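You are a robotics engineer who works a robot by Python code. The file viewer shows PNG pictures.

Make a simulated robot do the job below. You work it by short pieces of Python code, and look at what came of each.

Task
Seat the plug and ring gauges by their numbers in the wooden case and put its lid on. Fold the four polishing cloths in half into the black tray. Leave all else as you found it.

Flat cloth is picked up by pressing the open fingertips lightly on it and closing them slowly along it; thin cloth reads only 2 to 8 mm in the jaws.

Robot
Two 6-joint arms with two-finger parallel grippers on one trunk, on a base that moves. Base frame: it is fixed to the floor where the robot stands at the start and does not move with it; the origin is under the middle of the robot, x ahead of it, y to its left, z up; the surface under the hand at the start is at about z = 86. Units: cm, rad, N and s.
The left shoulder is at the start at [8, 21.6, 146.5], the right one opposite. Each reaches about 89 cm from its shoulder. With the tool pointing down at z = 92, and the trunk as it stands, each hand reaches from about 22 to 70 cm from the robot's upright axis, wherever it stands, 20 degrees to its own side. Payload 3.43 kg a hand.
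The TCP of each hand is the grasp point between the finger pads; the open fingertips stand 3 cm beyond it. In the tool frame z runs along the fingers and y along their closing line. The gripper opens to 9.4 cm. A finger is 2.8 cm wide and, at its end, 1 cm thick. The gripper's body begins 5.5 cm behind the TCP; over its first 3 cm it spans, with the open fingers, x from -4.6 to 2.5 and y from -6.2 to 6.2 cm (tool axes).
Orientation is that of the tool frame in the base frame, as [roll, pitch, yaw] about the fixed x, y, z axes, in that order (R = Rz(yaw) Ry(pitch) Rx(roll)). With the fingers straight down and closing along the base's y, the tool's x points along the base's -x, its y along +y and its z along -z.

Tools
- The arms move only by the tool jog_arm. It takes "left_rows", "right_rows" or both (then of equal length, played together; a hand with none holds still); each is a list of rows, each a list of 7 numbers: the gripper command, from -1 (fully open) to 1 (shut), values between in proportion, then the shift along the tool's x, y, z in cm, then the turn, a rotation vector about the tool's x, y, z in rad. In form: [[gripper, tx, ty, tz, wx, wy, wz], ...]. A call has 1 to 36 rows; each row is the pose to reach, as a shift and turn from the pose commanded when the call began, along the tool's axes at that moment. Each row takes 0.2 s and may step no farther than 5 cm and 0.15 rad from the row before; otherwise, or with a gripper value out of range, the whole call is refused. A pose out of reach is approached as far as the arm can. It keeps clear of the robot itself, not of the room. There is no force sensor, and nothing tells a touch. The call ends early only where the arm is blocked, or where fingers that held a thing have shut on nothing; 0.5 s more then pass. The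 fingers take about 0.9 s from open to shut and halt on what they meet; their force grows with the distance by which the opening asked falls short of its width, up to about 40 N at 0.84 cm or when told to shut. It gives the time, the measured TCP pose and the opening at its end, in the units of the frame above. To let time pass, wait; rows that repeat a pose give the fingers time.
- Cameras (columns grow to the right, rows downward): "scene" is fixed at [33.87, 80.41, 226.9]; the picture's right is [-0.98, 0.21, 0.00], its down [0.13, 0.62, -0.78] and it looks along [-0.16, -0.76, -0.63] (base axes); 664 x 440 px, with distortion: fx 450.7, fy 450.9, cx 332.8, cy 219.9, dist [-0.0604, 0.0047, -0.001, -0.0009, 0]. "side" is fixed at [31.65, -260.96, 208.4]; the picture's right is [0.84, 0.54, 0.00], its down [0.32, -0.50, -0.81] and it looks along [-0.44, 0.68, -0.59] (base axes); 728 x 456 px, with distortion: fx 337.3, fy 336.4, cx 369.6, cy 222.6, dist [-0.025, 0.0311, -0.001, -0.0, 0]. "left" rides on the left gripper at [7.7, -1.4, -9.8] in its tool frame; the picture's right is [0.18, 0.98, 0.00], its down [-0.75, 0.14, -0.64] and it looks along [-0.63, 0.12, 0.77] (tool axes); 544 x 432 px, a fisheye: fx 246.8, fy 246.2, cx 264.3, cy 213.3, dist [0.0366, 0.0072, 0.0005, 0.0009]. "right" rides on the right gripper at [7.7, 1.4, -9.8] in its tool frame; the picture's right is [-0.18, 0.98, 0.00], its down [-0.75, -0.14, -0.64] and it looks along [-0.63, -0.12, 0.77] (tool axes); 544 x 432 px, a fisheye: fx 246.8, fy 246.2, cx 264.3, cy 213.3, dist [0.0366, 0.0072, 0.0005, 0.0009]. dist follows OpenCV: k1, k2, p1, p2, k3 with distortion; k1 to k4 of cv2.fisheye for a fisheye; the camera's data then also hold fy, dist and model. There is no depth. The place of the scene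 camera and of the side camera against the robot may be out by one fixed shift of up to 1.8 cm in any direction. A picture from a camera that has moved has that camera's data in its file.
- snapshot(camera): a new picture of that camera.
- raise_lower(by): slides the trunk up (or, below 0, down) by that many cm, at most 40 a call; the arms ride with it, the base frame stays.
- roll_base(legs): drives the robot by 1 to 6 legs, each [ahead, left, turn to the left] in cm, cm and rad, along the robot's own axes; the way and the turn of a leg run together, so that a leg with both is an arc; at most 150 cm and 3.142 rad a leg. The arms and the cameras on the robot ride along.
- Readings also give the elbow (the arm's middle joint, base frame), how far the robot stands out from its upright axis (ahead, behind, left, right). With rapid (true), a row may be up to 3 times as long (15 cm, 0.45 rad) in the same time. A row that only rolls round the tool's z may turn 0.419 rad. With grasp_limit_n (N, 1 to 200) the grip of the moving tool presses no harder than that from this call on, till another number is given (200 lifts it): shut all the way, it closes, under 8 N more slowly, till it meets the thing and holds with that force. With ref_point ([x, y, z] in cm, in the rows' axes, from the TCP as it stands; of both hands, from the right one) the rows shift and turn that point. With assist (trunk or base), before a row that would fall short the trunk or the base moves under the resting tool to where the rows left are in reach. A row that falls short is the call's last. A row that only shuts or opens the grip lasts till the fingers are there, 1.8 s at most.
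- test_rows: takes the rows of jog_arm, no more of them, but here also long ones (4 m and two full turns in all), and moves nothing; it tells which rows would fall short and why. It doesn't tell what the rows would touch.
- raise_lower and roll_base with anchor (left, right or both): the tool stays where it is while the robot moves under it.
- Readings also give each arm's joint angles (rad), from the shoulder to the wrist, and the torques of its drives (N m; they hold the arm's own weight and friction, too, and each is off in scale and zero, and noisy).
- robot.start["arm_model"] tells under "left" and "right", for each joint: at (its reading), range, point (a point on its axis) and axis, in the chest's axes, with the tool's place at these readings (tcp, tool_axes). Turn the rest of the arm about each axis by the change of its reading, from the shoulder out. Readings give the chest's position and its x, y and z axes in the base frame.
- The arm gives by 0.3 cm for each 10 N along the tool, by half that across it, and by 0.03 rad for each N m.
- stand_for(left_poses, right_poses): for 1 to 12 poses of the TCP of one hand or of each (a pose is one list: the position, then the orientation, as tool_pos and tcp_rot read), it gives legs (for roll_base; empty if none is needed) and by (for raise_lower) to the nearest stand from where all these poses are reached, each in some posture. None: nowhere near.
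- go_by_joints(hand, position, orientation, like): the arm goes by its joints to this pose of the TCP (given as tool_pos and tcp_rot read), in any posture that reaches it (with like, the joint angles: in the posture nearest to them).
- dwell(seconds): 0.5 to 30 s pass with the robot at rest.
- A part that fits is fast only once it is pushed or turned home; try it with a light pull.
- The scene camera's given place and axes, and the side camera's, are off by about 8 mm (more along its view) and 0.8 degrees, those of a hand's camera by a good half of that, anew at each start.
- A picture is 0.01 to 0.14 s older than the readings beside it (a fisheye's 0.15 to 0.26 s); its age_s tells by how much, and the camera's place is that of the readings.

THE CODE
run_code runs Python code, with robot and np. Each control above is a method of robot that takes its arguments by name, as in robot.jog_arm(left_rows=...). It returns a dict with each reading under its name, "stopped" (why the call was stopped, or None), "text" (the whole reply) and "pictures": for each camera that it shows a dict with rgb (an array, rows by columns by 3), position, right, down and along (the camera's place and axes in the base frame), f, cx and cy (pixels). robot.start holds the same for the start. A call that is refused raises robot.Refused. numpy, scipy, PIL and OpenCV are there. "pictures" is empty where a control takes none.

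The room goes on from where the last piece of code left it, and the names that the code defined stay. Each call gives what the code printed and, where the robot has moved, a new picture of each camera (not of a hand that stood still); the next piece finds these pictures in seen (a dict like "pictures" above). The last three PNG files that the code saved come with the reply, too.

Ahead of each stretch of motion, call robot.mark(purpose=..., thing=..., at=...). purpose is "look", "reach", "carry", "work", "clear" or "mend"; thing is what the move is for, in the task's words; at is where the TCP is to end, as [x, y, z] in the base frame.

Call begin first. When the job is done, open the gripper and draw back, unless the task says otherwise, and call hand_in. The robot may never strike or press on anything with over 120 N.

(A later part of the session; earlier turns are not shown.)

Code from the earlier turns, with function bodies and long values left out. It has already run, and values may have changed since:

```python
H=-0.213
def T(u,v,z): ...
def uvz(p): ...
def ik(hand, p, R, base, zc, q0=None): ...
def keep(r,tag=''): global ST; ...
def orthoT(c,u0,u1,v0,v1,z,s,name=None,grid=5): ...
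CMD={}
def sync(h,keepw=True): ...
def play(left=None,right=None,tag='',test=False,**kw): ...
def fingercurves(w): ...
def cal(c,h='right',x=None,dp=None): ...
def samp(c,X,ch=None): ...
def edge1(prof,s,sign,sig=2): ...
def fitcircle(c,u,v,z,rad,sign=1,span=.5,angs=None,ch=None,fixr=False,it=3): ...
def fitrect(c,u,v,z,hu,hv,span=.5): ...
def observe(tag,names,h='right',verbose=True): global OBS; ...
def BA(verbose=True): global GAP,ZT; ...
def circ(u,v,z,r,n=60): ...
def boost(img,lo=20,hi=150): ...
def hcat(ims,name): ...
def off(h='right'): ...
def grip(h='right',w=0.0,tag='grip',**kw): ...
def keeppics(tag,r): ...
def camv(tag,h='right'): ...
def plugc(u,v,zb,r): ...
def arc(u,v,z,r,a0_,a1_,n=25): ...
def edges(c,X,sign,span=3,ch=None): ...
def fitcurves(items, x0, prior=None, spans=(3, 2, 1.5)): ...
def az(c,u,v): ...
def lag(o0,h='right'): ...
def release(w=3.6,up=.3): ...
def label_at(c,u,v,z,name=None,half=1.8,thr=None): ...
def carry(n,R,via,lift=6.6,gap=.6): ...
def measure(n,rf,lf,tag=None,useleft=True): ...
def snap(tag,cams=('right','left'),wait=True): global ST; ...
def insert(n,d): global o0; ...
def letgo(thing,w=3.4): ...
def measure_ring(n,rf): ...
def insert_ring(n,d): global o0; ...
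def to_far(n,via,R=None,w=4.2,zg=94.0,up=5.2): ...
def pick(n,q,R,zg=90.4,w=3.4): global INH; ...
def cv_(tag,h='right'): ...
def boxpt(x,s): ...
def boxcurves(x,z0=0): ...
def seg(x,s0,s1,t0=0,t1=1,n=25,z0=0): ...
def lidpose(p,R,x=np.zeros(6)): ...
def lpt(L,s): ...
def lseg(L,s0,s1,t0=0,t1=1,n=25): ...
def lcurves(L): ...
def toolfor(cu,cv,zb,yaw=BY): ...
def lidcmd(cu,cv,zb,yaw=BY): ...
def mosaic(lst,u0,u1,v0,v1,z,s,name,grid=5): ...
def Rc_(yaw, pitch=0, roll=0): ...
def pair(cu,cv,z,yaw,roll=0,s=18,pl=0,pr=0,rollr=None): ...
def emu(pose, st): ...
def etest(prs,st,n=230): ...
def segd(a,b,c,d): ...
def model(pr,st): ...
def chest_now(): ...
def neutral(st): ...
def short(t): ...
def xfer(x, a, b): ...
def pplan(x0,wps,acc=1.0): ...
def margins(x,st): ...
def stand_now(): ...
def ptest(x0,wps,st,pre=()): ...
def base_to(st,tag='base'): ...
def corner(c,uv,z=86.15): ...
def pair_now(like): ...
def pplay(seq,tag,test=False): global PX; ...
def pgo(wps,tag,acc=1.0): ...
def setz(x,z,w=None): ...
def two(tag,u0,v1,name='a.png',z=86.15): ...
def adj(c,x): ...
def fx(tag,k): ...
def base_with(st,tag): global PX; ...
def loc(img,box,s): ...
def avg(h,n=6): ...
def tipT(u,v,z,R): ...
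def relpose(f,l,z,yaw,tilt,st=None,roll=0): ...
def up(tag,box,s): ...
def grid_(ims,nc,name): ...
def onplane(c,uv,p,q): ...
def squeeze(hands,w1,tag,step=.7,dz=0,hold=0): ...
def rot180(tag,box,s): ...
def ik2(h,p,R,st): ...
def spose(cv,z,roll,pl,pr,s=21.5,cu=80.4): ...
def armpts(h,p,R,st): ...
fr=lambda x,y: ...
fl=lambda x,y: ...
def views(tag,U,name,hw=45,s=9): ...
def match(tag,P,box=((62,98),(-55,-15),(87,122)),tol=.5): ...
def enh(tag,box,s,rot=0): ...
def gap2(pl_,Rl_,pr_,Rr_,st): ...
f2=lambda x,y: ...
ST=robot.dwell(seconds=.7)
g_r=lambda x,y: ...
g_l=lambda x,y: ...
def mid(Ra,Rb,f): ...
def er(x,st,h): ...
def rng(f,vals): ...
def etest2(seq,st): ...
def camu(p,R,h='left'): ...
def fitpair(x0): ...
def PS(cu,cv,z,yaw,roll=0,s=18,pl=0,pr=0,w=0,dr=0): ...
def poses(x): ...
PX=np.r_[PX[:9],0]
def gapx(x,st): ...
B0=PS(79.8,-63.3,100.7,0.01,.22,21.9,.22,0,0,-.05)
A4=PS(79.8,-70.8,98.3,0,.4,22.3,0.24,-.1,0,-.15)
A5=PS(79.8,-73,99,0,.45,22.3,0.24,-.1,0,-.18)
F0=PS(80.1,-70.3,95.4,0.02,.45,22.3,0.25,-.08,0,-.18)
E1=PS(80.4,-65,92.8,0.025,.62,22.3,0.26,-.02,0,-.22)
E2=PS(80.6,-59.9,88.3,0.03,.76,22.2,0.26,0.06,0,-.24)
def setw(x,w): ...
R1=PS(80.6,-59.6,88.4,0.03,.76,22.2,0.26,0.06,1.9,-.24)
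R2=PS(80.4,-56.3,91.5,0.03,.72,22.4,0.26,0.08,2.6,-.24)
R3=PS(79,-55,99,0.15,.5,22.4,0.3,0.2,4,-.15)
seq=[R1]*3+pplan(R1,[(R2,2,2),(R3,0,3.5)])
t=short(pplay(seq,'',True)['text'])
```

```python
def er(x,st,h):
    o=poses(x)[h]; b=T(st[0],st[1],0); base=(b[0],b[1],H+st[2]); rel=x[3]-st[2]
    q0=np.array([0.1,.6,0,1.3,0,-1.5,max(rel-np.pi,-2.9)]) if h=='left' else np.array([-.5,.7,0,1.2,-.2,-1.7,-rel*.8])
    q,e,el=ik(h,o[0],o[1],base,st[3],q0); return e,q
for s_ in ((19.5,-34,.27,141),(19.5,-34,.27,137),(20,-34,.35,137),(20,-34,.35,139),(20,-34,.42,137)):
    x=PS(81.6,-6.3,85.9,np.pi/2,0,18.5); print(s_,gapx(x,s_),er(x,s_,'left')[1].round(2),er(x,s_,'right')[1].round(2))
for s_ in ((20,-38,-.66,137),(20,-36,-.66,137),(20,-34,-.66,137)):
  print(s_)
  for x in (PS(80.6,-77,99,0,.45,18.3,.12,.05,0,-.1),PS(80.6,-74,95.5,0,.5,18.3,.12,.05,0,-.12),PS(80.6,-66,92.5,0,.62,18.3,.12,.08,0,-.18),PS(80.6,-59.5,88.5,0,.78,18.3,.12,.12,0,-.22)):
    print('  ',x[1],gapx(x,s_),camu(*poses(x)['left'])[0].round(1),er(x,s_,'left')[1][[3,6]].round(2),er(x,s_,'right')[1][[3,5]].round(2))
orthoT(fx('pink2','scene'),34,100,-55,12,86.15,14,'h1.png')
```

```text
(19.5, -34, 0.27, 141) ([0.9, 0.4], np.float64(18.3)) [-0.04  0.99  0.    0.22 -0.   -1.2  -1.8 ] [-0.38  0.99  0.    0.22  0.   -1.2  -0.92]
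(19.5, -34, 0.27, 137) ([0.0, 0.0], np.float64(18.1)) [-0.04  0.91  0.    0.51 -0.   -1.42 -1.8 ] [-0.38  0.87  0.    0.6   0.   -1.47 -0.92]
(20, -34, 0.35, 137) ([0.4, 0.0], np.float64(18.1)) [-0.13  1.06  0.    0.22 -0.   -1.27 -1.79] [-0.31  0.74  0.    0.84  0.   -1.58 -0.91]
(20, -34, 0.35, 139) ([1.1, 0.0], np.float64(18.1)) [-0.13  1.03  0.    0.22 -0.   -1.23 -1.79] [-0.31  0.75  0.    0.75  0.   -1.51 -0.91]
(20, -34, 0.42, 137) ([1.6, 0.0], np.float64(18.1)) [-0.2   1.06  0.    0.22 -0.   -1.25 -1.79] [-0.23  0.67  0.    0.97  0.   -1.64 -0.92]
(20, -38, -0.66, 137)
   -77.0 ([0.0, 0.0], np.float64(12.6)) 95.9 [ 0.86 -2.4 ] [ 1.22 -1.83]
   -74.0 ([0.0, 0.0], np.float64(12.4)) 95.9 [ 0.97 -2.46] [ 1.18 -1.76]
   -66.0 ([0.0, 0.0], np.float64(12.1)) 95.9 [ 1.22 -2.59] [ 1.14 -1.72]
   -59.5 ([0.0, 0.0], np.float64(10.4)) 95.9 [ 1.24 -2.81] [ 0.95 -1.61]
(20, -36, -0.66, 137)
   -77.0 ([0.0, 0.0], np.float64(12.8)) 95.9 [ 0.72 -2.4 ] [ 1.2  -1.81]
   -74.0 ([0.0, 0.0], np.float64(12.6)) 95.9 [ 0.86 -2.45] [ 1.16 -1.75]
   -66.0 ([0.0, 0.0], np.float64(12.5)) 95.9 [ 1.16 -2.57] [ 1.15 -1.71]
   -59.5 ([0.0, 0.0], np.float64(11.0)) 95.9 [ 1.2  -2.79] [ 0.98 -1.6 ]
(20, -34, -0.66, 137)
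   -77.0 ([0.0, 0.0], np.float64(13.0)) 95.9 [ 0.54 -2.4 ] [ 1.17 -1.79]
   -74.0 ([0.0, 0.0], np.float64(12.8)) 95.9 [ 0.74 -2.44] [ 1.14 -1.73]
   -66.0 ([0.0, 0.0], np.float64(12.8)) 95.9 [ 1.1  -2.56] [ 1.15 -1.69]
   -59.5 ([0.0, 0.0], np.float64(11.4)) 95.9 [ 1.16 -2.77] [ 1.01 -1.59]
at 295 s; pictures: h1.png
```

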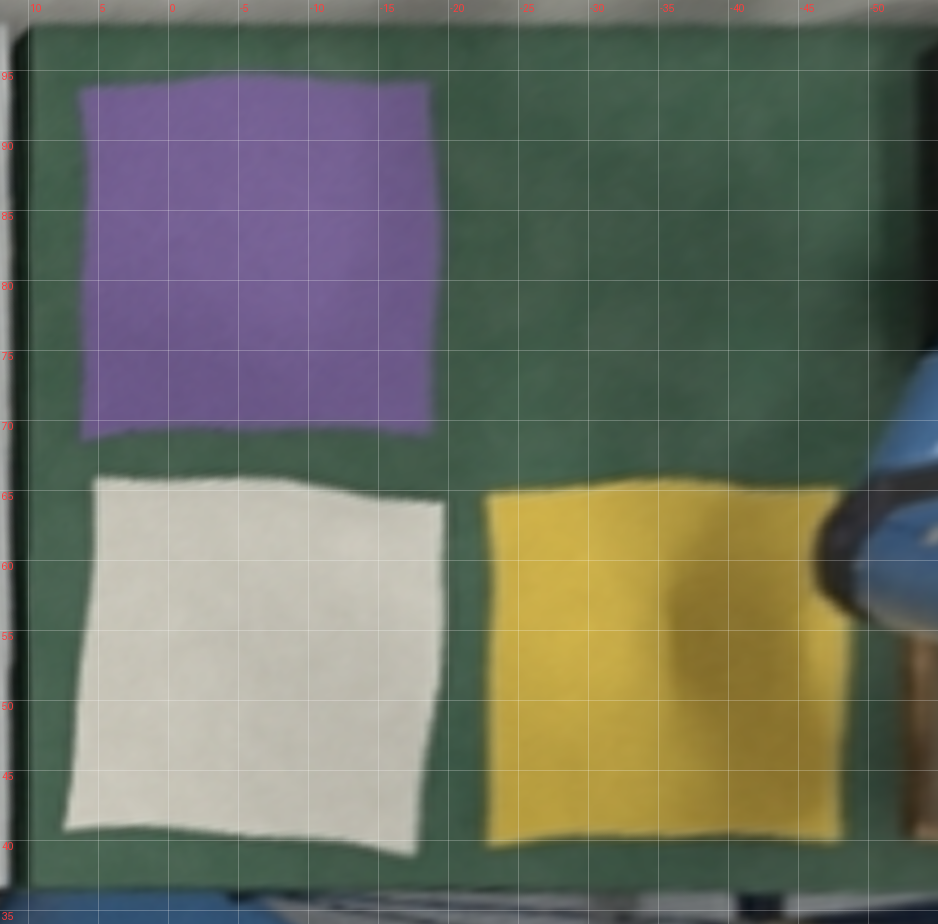

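```python
SU=(19.5,-34,.27,136); SL=(20,-35,-.66,136)
pre=PS(81.6,-6.4,90.5,np.pi/2,0,18.5,0,0,6.3)
robot.mark(purpose='reach',thing='purple polishing cloth',at=list(map(float,poses(setz(pre,85.9))['right'][0])))
st=stand_now(); base_with((*SU[:3],st[3]),'toSU')
r=keep(robot.raise_lower(by=float(SU[3]-st[3])),'down'); sync('left'); sync('right'); PX=pair_now(PX); print(PX.round(2))
ok=pgo([(pre,0,4)],'prepur')
snap('prepur'); two('prepur',62.5,12.5,'h1.png')
```

```text
stand [ 19.617 -34.124   0.238 141.02 ] t 298.0 [67.0, 36.0, 43.0, 38.0]
PX [69.37  2.03 98.86  1.06  0.5  22.41  0.3   0.2   4.   -0.15]
[69.32  2.07 93.9   1.06  0.5  22.45  0.3   0.2   4.   -0.15]
prepur left at [81.56  2.81 93.48] meas-cmd [-0.04 -0.04 -0.02] rot [-0.004 -0.003 -0.004] w 6.35 rows 9 t 301.7 zc 136.01
prepur right at [ 81.62 -15.69  93.49] meas-cmd [ 0.02 -0.04 -0.01] rot [-0.002 -0.001 -0.001] w 6.34 rows 9 t 301.7 zc 136.01
at 302 s; pictures: scene, right, left, side, h1.png
```

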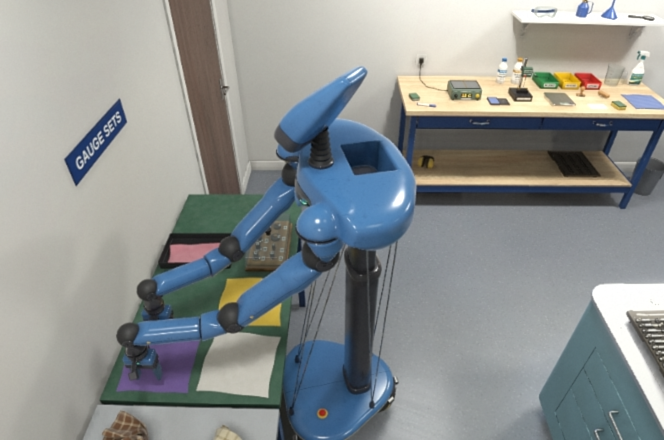

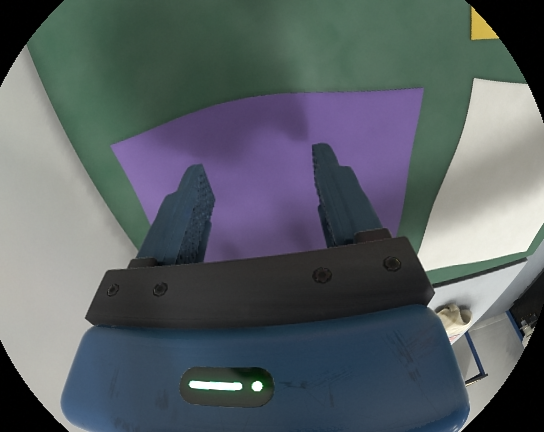

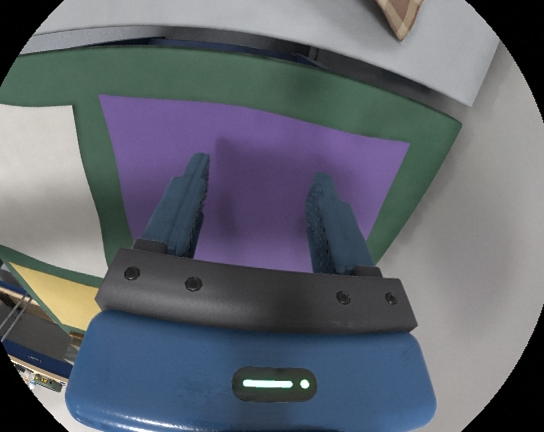

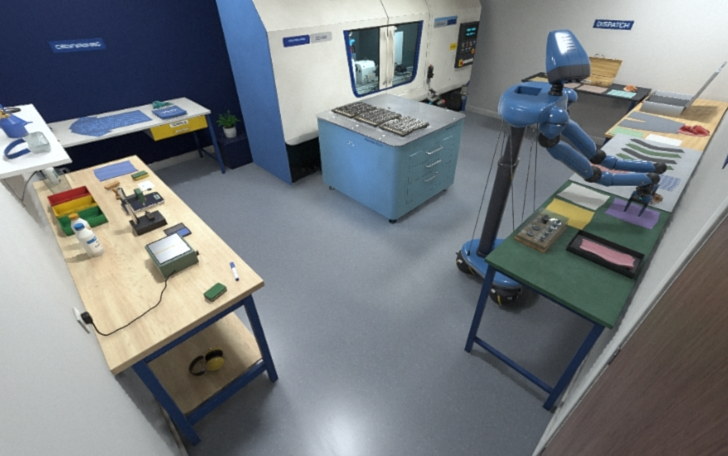

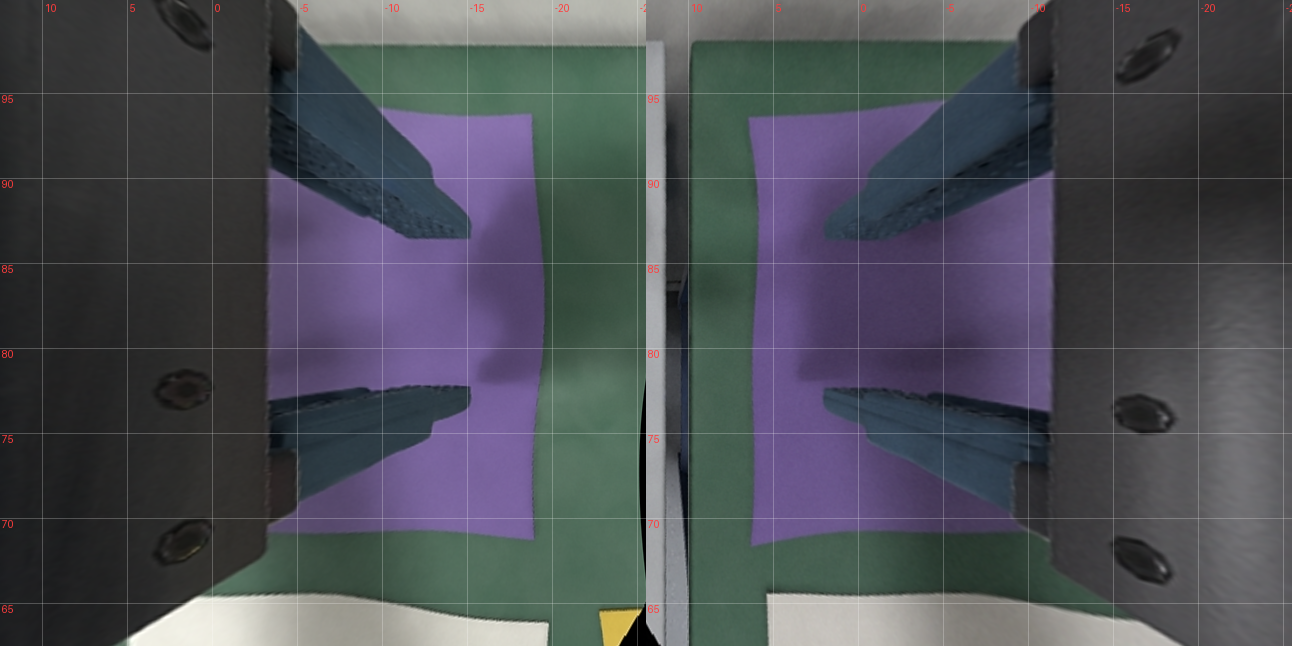

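```python
pin=PS(81.3,-6.5,85.86,np.pi/2,0,18.5,0,0,6.3)
robot.mark(purpose='reach',thing='purple polishing cloth',at=list(map(float,poses(pin)['right'][0])))
ok=pgo([(setz(pin,87),1,3),(pin,0,1.5)],'dpur')
robot.mark(purpose='work',thing='purple polishing cloth',at=list(map(float,poses(pin)['right'][0])))
squeeze(['left','right'],3.3,'sqpur',step=.75); PX[8]=3.3
snap('halfpur'); two('halfpur',62.5,12.5,'h1.png')
grid_([up('halfpur_'+h,(120,50,420,270),3) for h in ('right','left')],2,'h2.png')
```

```text
dpur left at [81.31  2.77 89.16] meas-cmd [0.01 0.02 0.3 ] rot [-0.001 -0.004 -0.004] w 6.34 rows 4 t 303.4 zc 136.03
dpur right at [ 81.35 -15.76  89.15] meas-cmd [ 0.05 -0.01  0.29] rot [-0.002 -0.001 -0.001] w 6.34 rows 4 t 303.4 zc 136.03
sqpur left at [81.23  2.74 89.16] meas-cmd [-0.07 -0.01  0.3 ] rot [-0.004 -0.003  0.002] w 3.28 rows 4 t 305.5 zc 136.01
sqpur right at [ 81.3  -15.71  89.14] meas-cmd [-0.    0.04  0.28] rot [ 0.003  0.001 -0.002] w 3.22 rows 4 t 305.5 zc 136.01
at 306 s; pictures: scene, right, left, side, h1.png, h2.png
```

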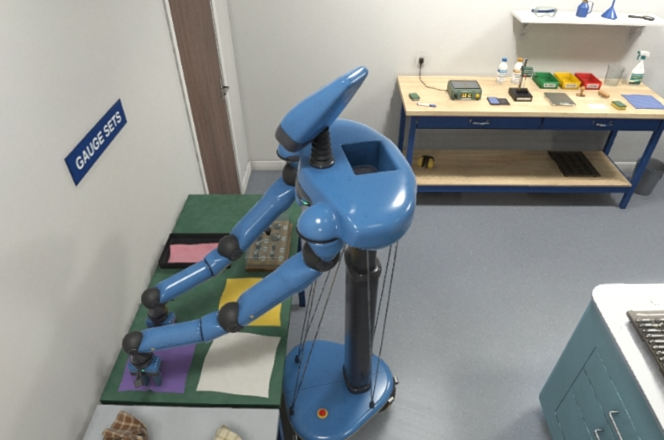

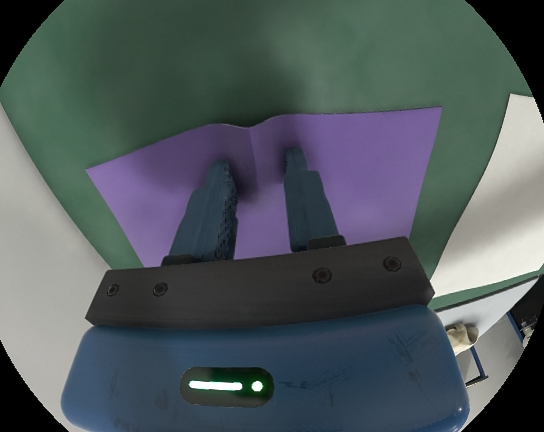

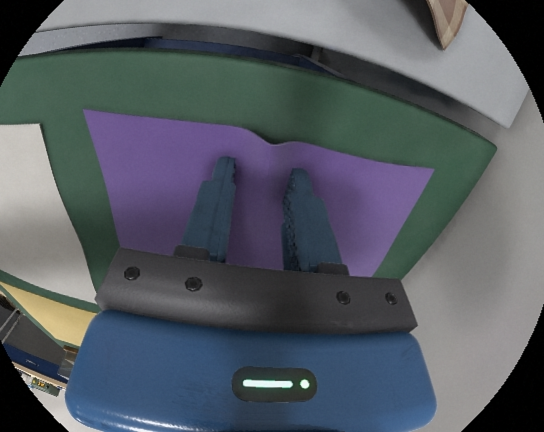

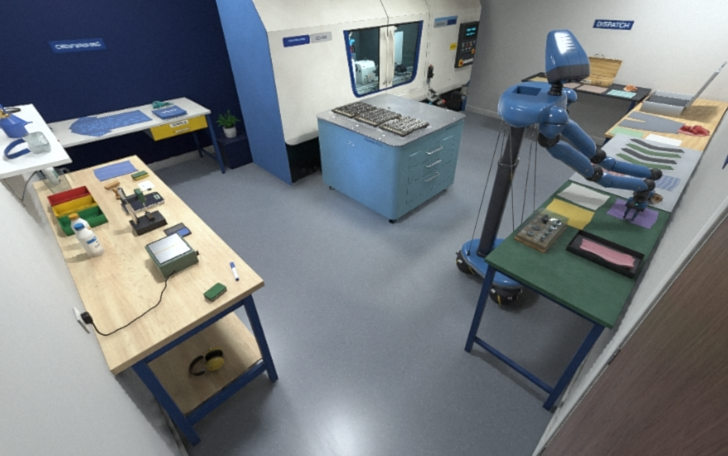

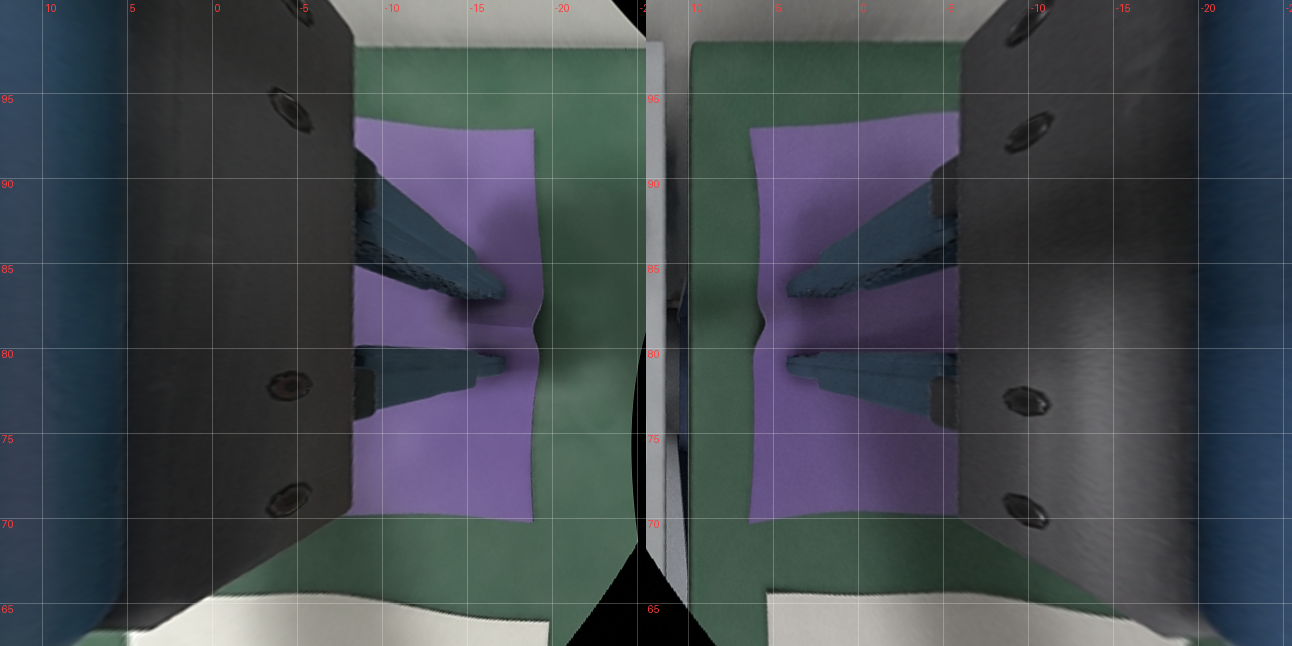

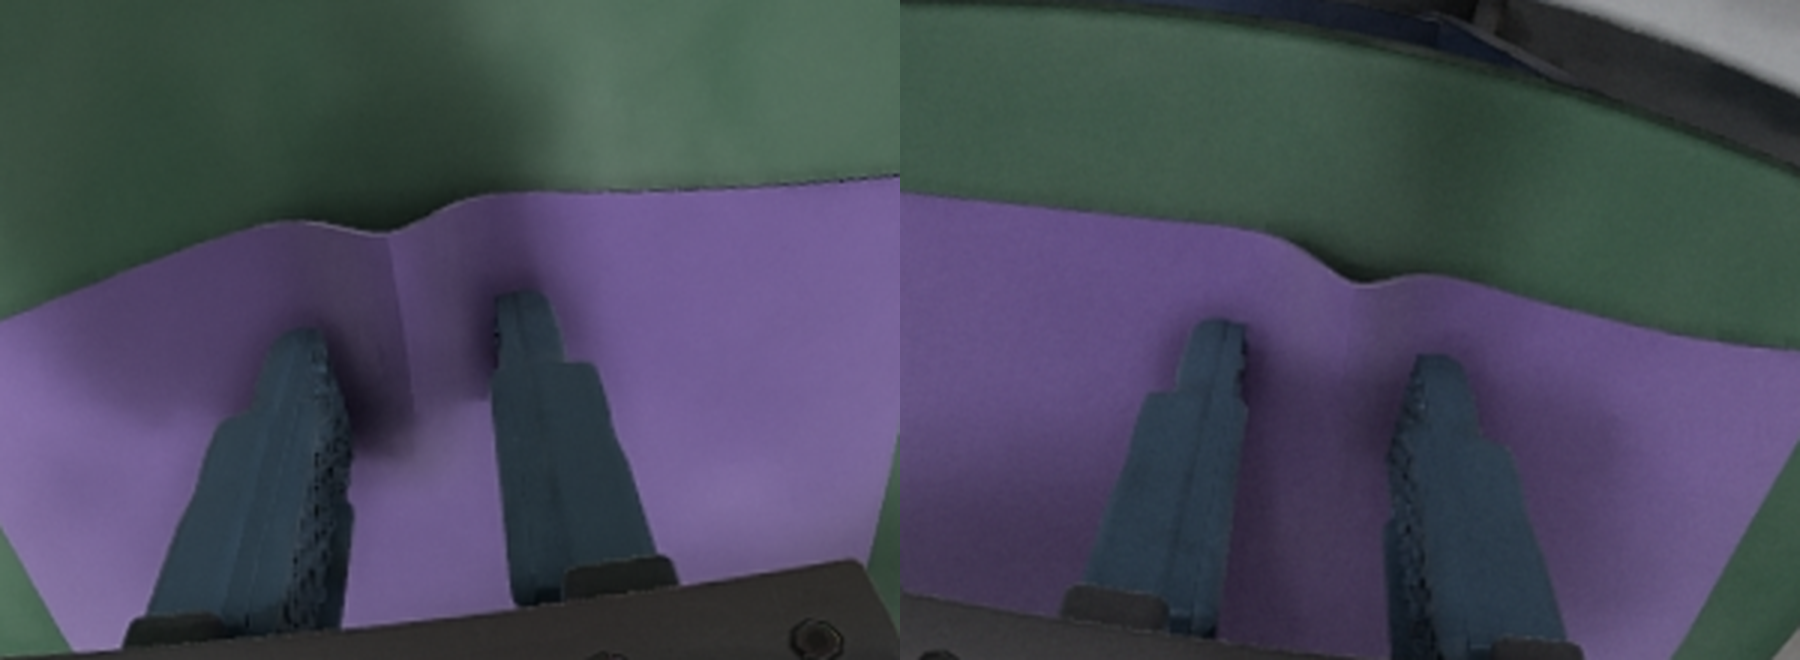

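```python
def grip_rows(ws,tag,hands=('left','right')):
    seq={h:[[CMD[h][0]+np.array([0,0,.012*((k+1)%2)]),CMD[h][1],w] for k,w in enumerate(ws)] for h in hands}
    r=play(**seq,tag=tag); PX[8]=ws[-1]; return r
grip_rows([2.55,1.8,0],'shutpur')
snap('pinpur'); two('pinpur',62.5,12.5,'h1.png')
grid_([up('pinpur_'+h,(170,90,370,240),4) for h in ('right','left')],2,'h2.png')
```

```text
shutpur left at [81.3   2.7  89.17] meas-cmd [-0.   -0.05  0.3 ] rot [-0.002 -0.001  0.003] w 0.25 rows 3 t 308.1 zc 136.02
shutpur right at [ 81.29 -15.65  89.3 ] meas-cmd [-0.01  0.1   0.43] rot [ 0.008 -0.007 -0.   ] w 0.25 rows 3 t 308.1 zc 136.02
at 309 s; pictures: scene, right, left, side, h1.png, h2.png
```

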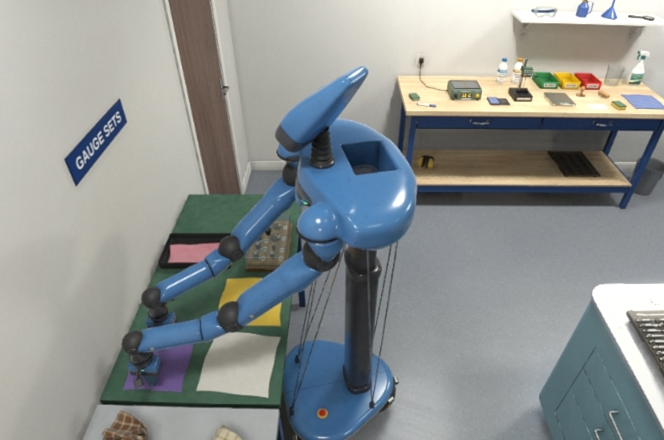

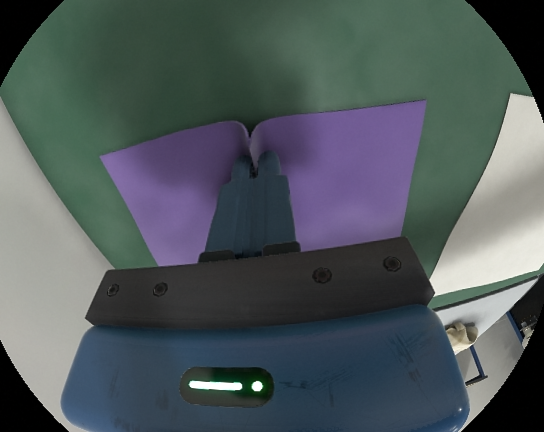

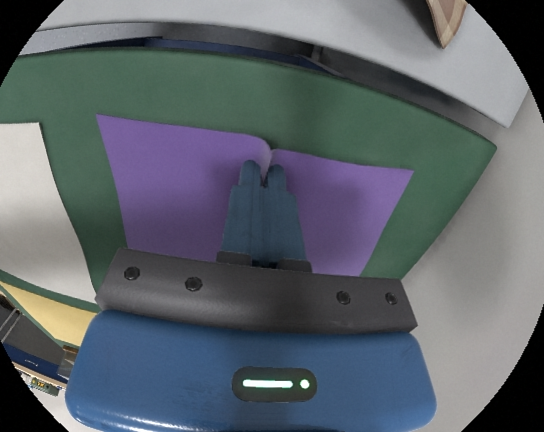

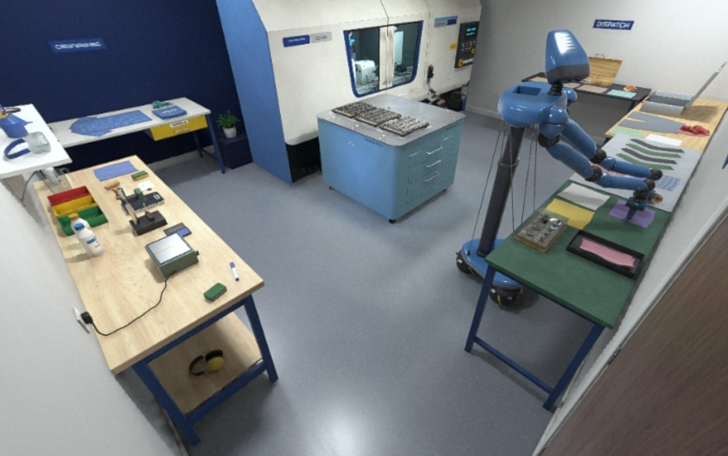

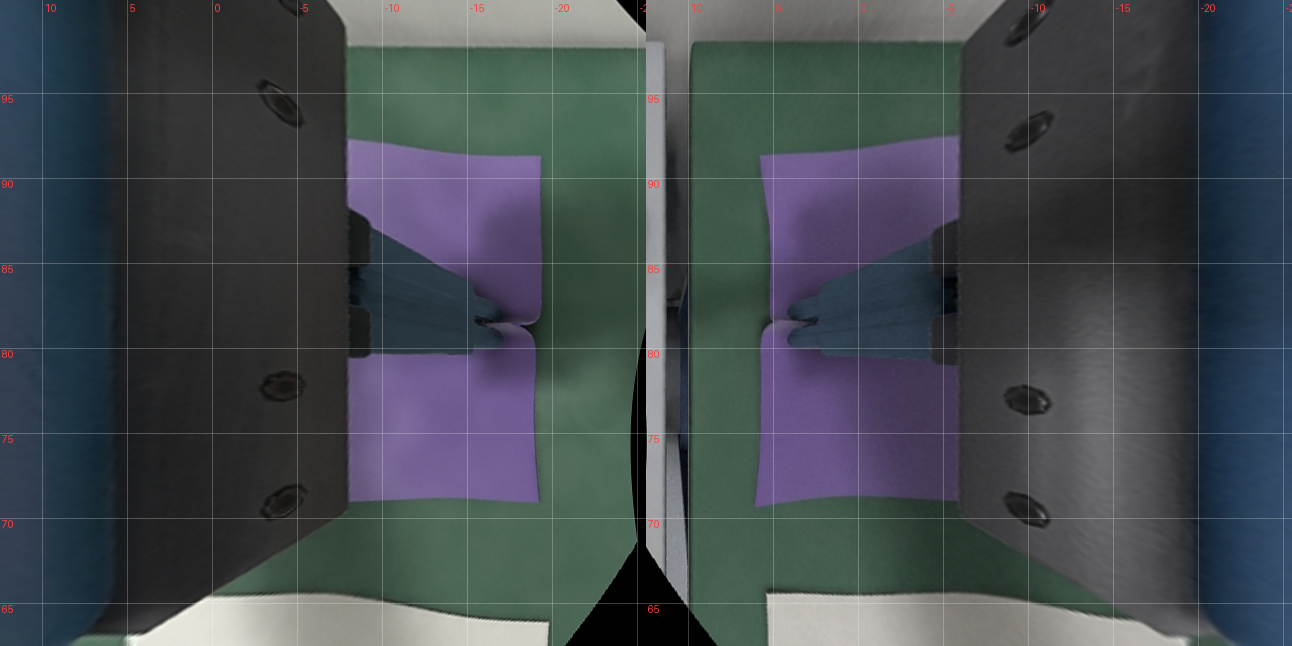

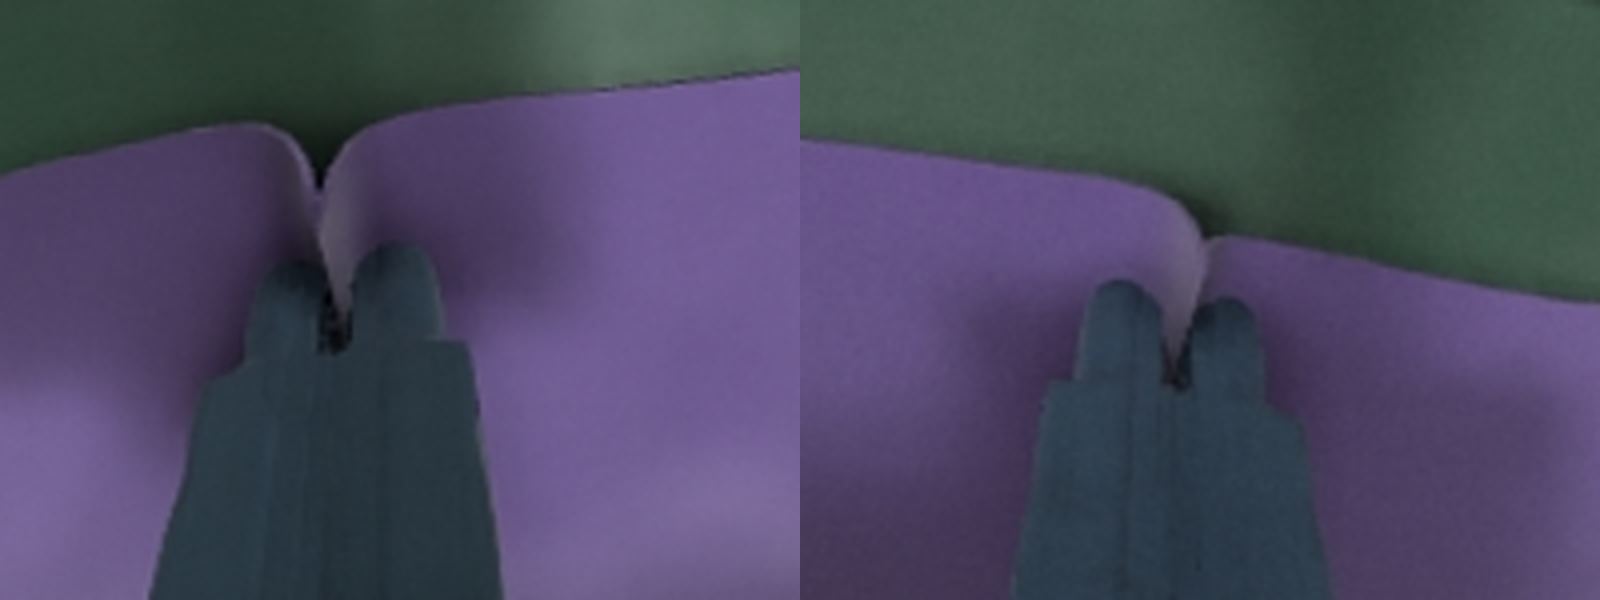

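```python
def housing(x):
    p,R=poses(x)['left']; return uvz(p+R@np.array([13,-2,-13]))
def sweepmax(x,st): return round(20+np.linalg.norm(housing(x)[:2]-np.array(st[:2])),1)
CAR=PS(74,-66,102.5,.38,.4,18.4,.15,.15,0,-.08)
st=stand_now(); Xc=xfer(CAR,SL,st); print(Xc.round(2),sweepmax(CAR,SL),gapx(CAR,SL))
def laypath(cu,vend,zend):
    return [(PS(cu-.5,-75.5,101.5,0.05,.42,18.4,.15,.08,0,-.1),2.5,3.5),(PS(cu,-76.3,97.0,0,.45,18.4,.15,.05,0,-.1),1.5,2.5),(PS(cu,-72,95.6,0,.52,18.4,.15,.05,0,-.13),3,2.5),
            (PS(cu,vend-5.5,zend+3.6,0,.64,18.4,.15,.08,0,-.18),3,2.2),(PS(cu,vend,zend,0,.78,18.4,.15,.12,0,-.22),0,1.6)]
LP=laypath(80.4,-59.0,88.7)
seq=pplan(CAR,LP); print(len(seq),max(housing(x)[0] for x in seq).round(1),min(gapx(x,SL)[1] for x in seq[::3]+seq[-1:]),etest2([CAR]+seq,SL))
up1=PS(80.5,-7,92,np.pi/2-.03,.08,18.4,.02,.02,0,0)
seq=pplan(PX,[(up1,4,3),(Xc,0,4)]); print(len(seq),short(pplay(seq,'',True)['text']))
```

```text
[ 77.25 -11.22 102.51   1.28   0.4   18.4    0.15   0.15   0.    -0.08] 90.7 ([0.0, 0.0], np.float64(17.3))
18 100.1 11.2 ok
9 ok
at 309 s; pictures: scene, side
```

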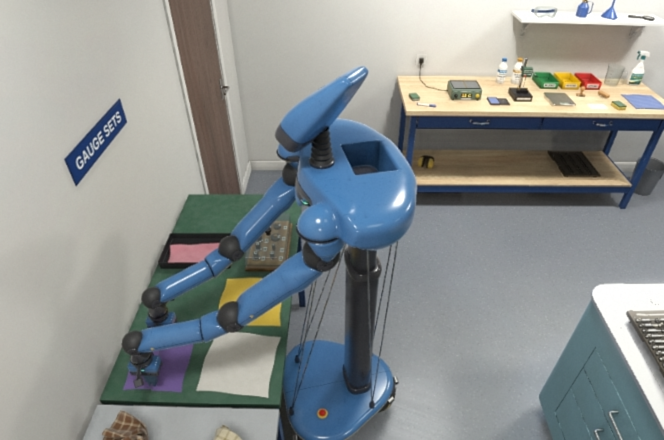

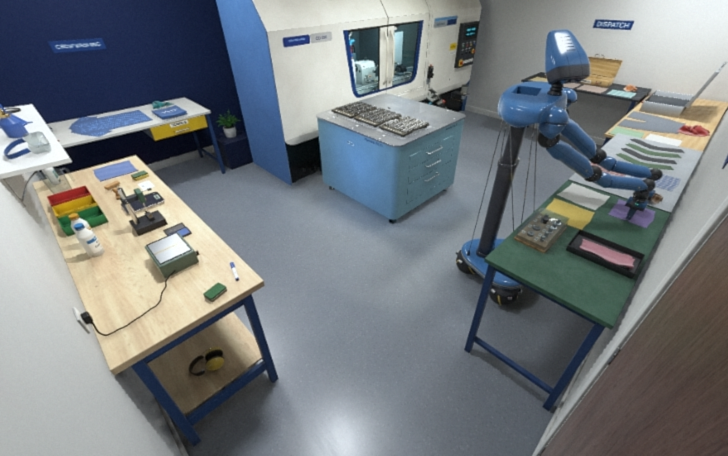

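```python
CAR=PS(77.5,-72,102.5,.25,.4,18.4,.15,.12,0,-.08); Xc=xfer(CAR,SL,st); print(Xc.round(2),sweepmax(CAR,SL),gapx(CAR,SL))
assert sweepmax(CAR,SL)<99.5
robot.mark(purpose='carry',thing='purple polishing cloth',at=list(map(float,poses(LP[-1][0])['right'][0])))
ok=pgo([(PS(81.3,-6.8,93,np.pi/2-.03,.08,18.4,.02,.02,0,0),4,3),(Xc,0,4)],'liftpur')
print(ST['left_width'],ST['right_width'])
if ok and min(ST['left_width'],ST['right_width'])>.1:
    base_with(SL,'toSL')
snap('carpur',('right','left','scene','side')); views('carpur',(78,-70,94),'h2.png')
```

```text
[ 84.12 -12.23 102.51   1.15   0.4   18.4    0.15   0.12   0.    -0.08] 98.1 ([0.0, 0.0], np.float64(16.1))
liftpur left at [ 86.67  -3.82 105.21] meas-cmd [ 0.   -0.04 -0.03] rot [0.002 0.004 0.   ] w 0.25 rows 9 t 311.0 zc 136.01
liftpur right at [ 79.36 -20.53 105.28] meas-cmd [ 0.03  0.03 -0.06] rot [-0.003  0.002  0.003] w 0.25 rows 9 t 311.0 zc 136.01
0.25 0.25
stand [ 20.001 -35.003  -0.644 136.01 ] t 313.9 [75.0, 40.0, 37.0, 38.0]
PX [ 77.92 -70.95 102.47   0.27   0.4   18.38   0.15   0.12   0.    -0.08]
scene origin (160, 186) scale 9
side origin (554, 202) scale 9
at 315 s; pictures: scene, right, left, side, h2.png
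```

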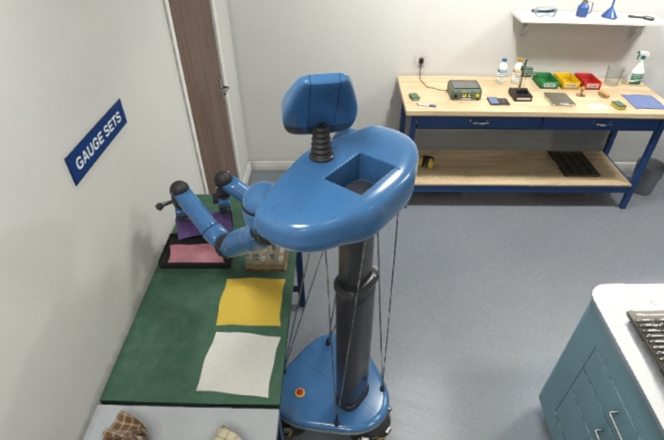

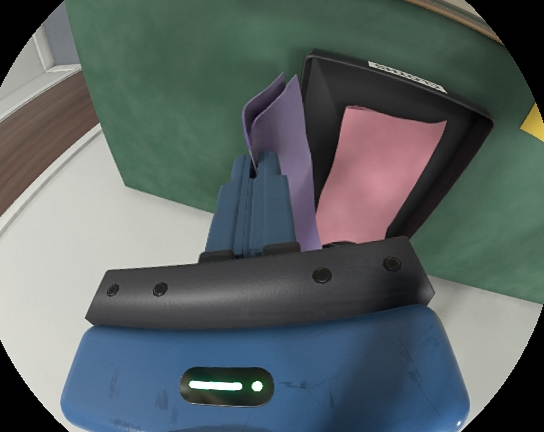

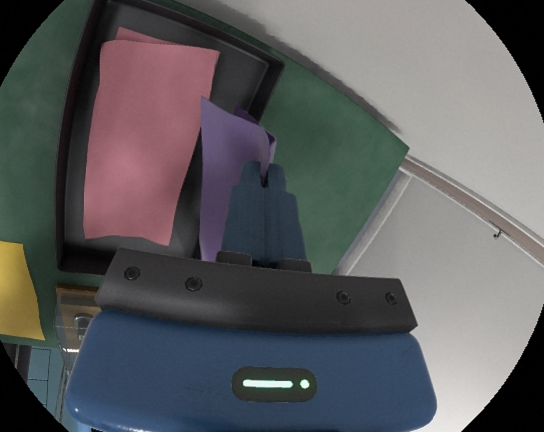

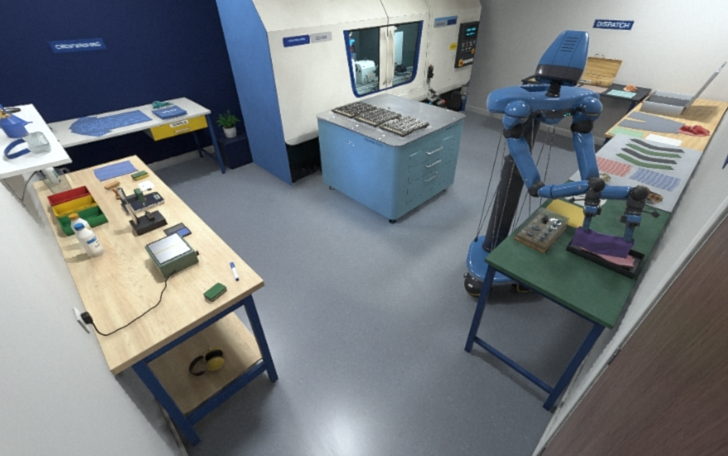

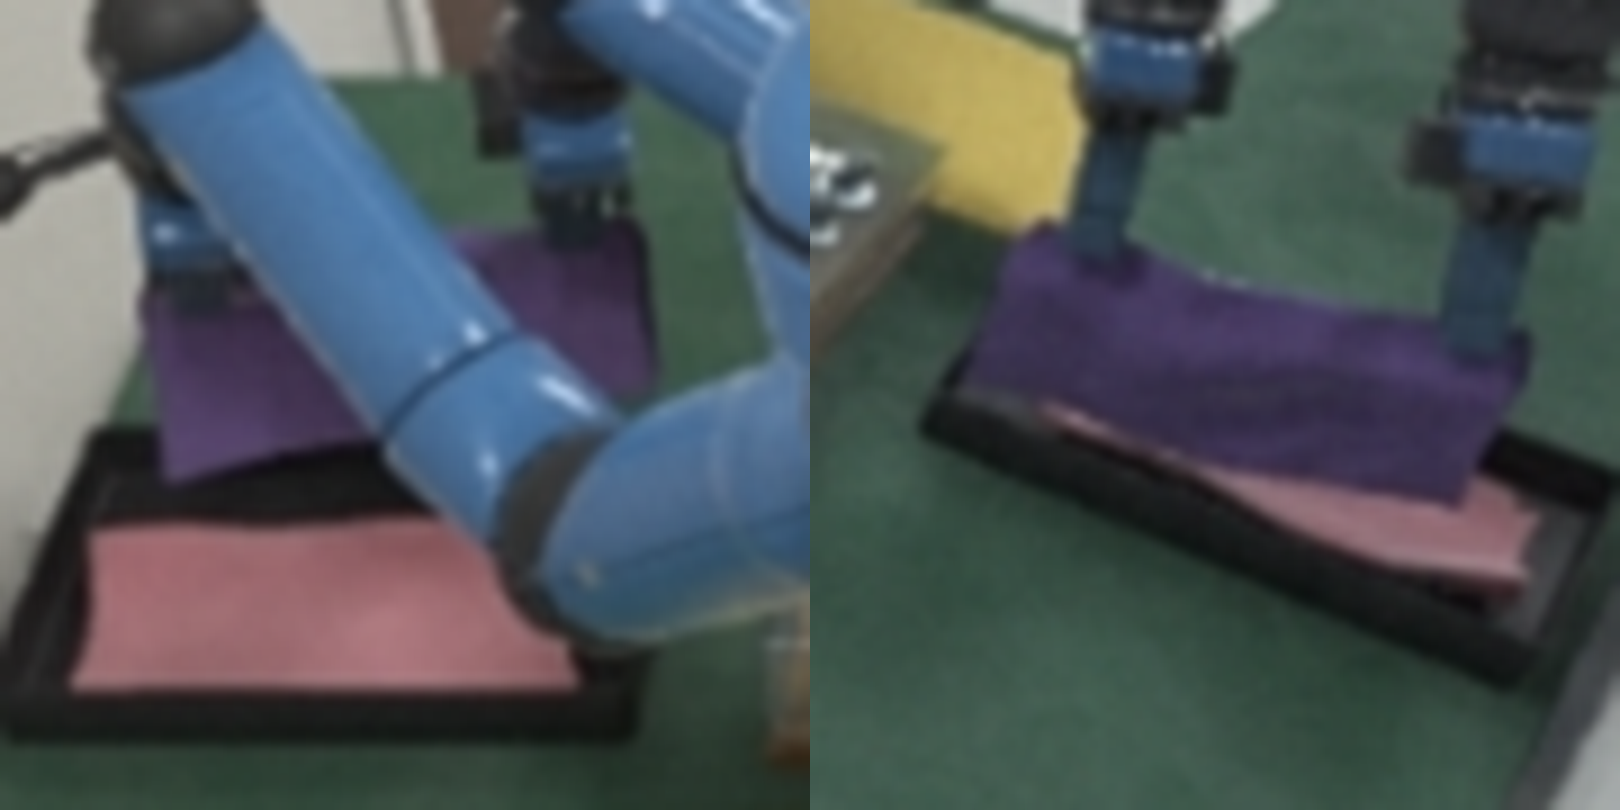

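```python
two('carpur',61,-45,'h3.png',z=86.7)
LP=laypath(80.6,-59.0,88.7)
robot.mark(purpose='carry',thing='purple polishing cloth',at=list(map(float,poses(LP[-1][0])['right'][0])))
ok=pgo(LP,'laypur')
snap('laypur',('right','left','scene','side')); views('laypur',(80,-62,88),'h2.png'); two('laypur',61,-45,'h1.png',z=87.2)
```

```text
laypur left at [ 89.35 -56.95  90.79] meas-cmd [-0.   -0.04 -0.02] rot [-0.    -0.002  0.004] w 0.25 rows 16 t 319.1 zc 136.01
laypur right at [ 71.09 -57.44  91.23] meas-cmd [ 0.05 -0.02  0.01] rot [0.    0.003 0.002] w 0.25 rows 16 t 319.1 zc 136.01
scene origin (154, 207) scale 9
side origin (558, 205) scale 9
at 320 s; pictures: scene, right, left, side, h3.png, h2.png, h1.png
```

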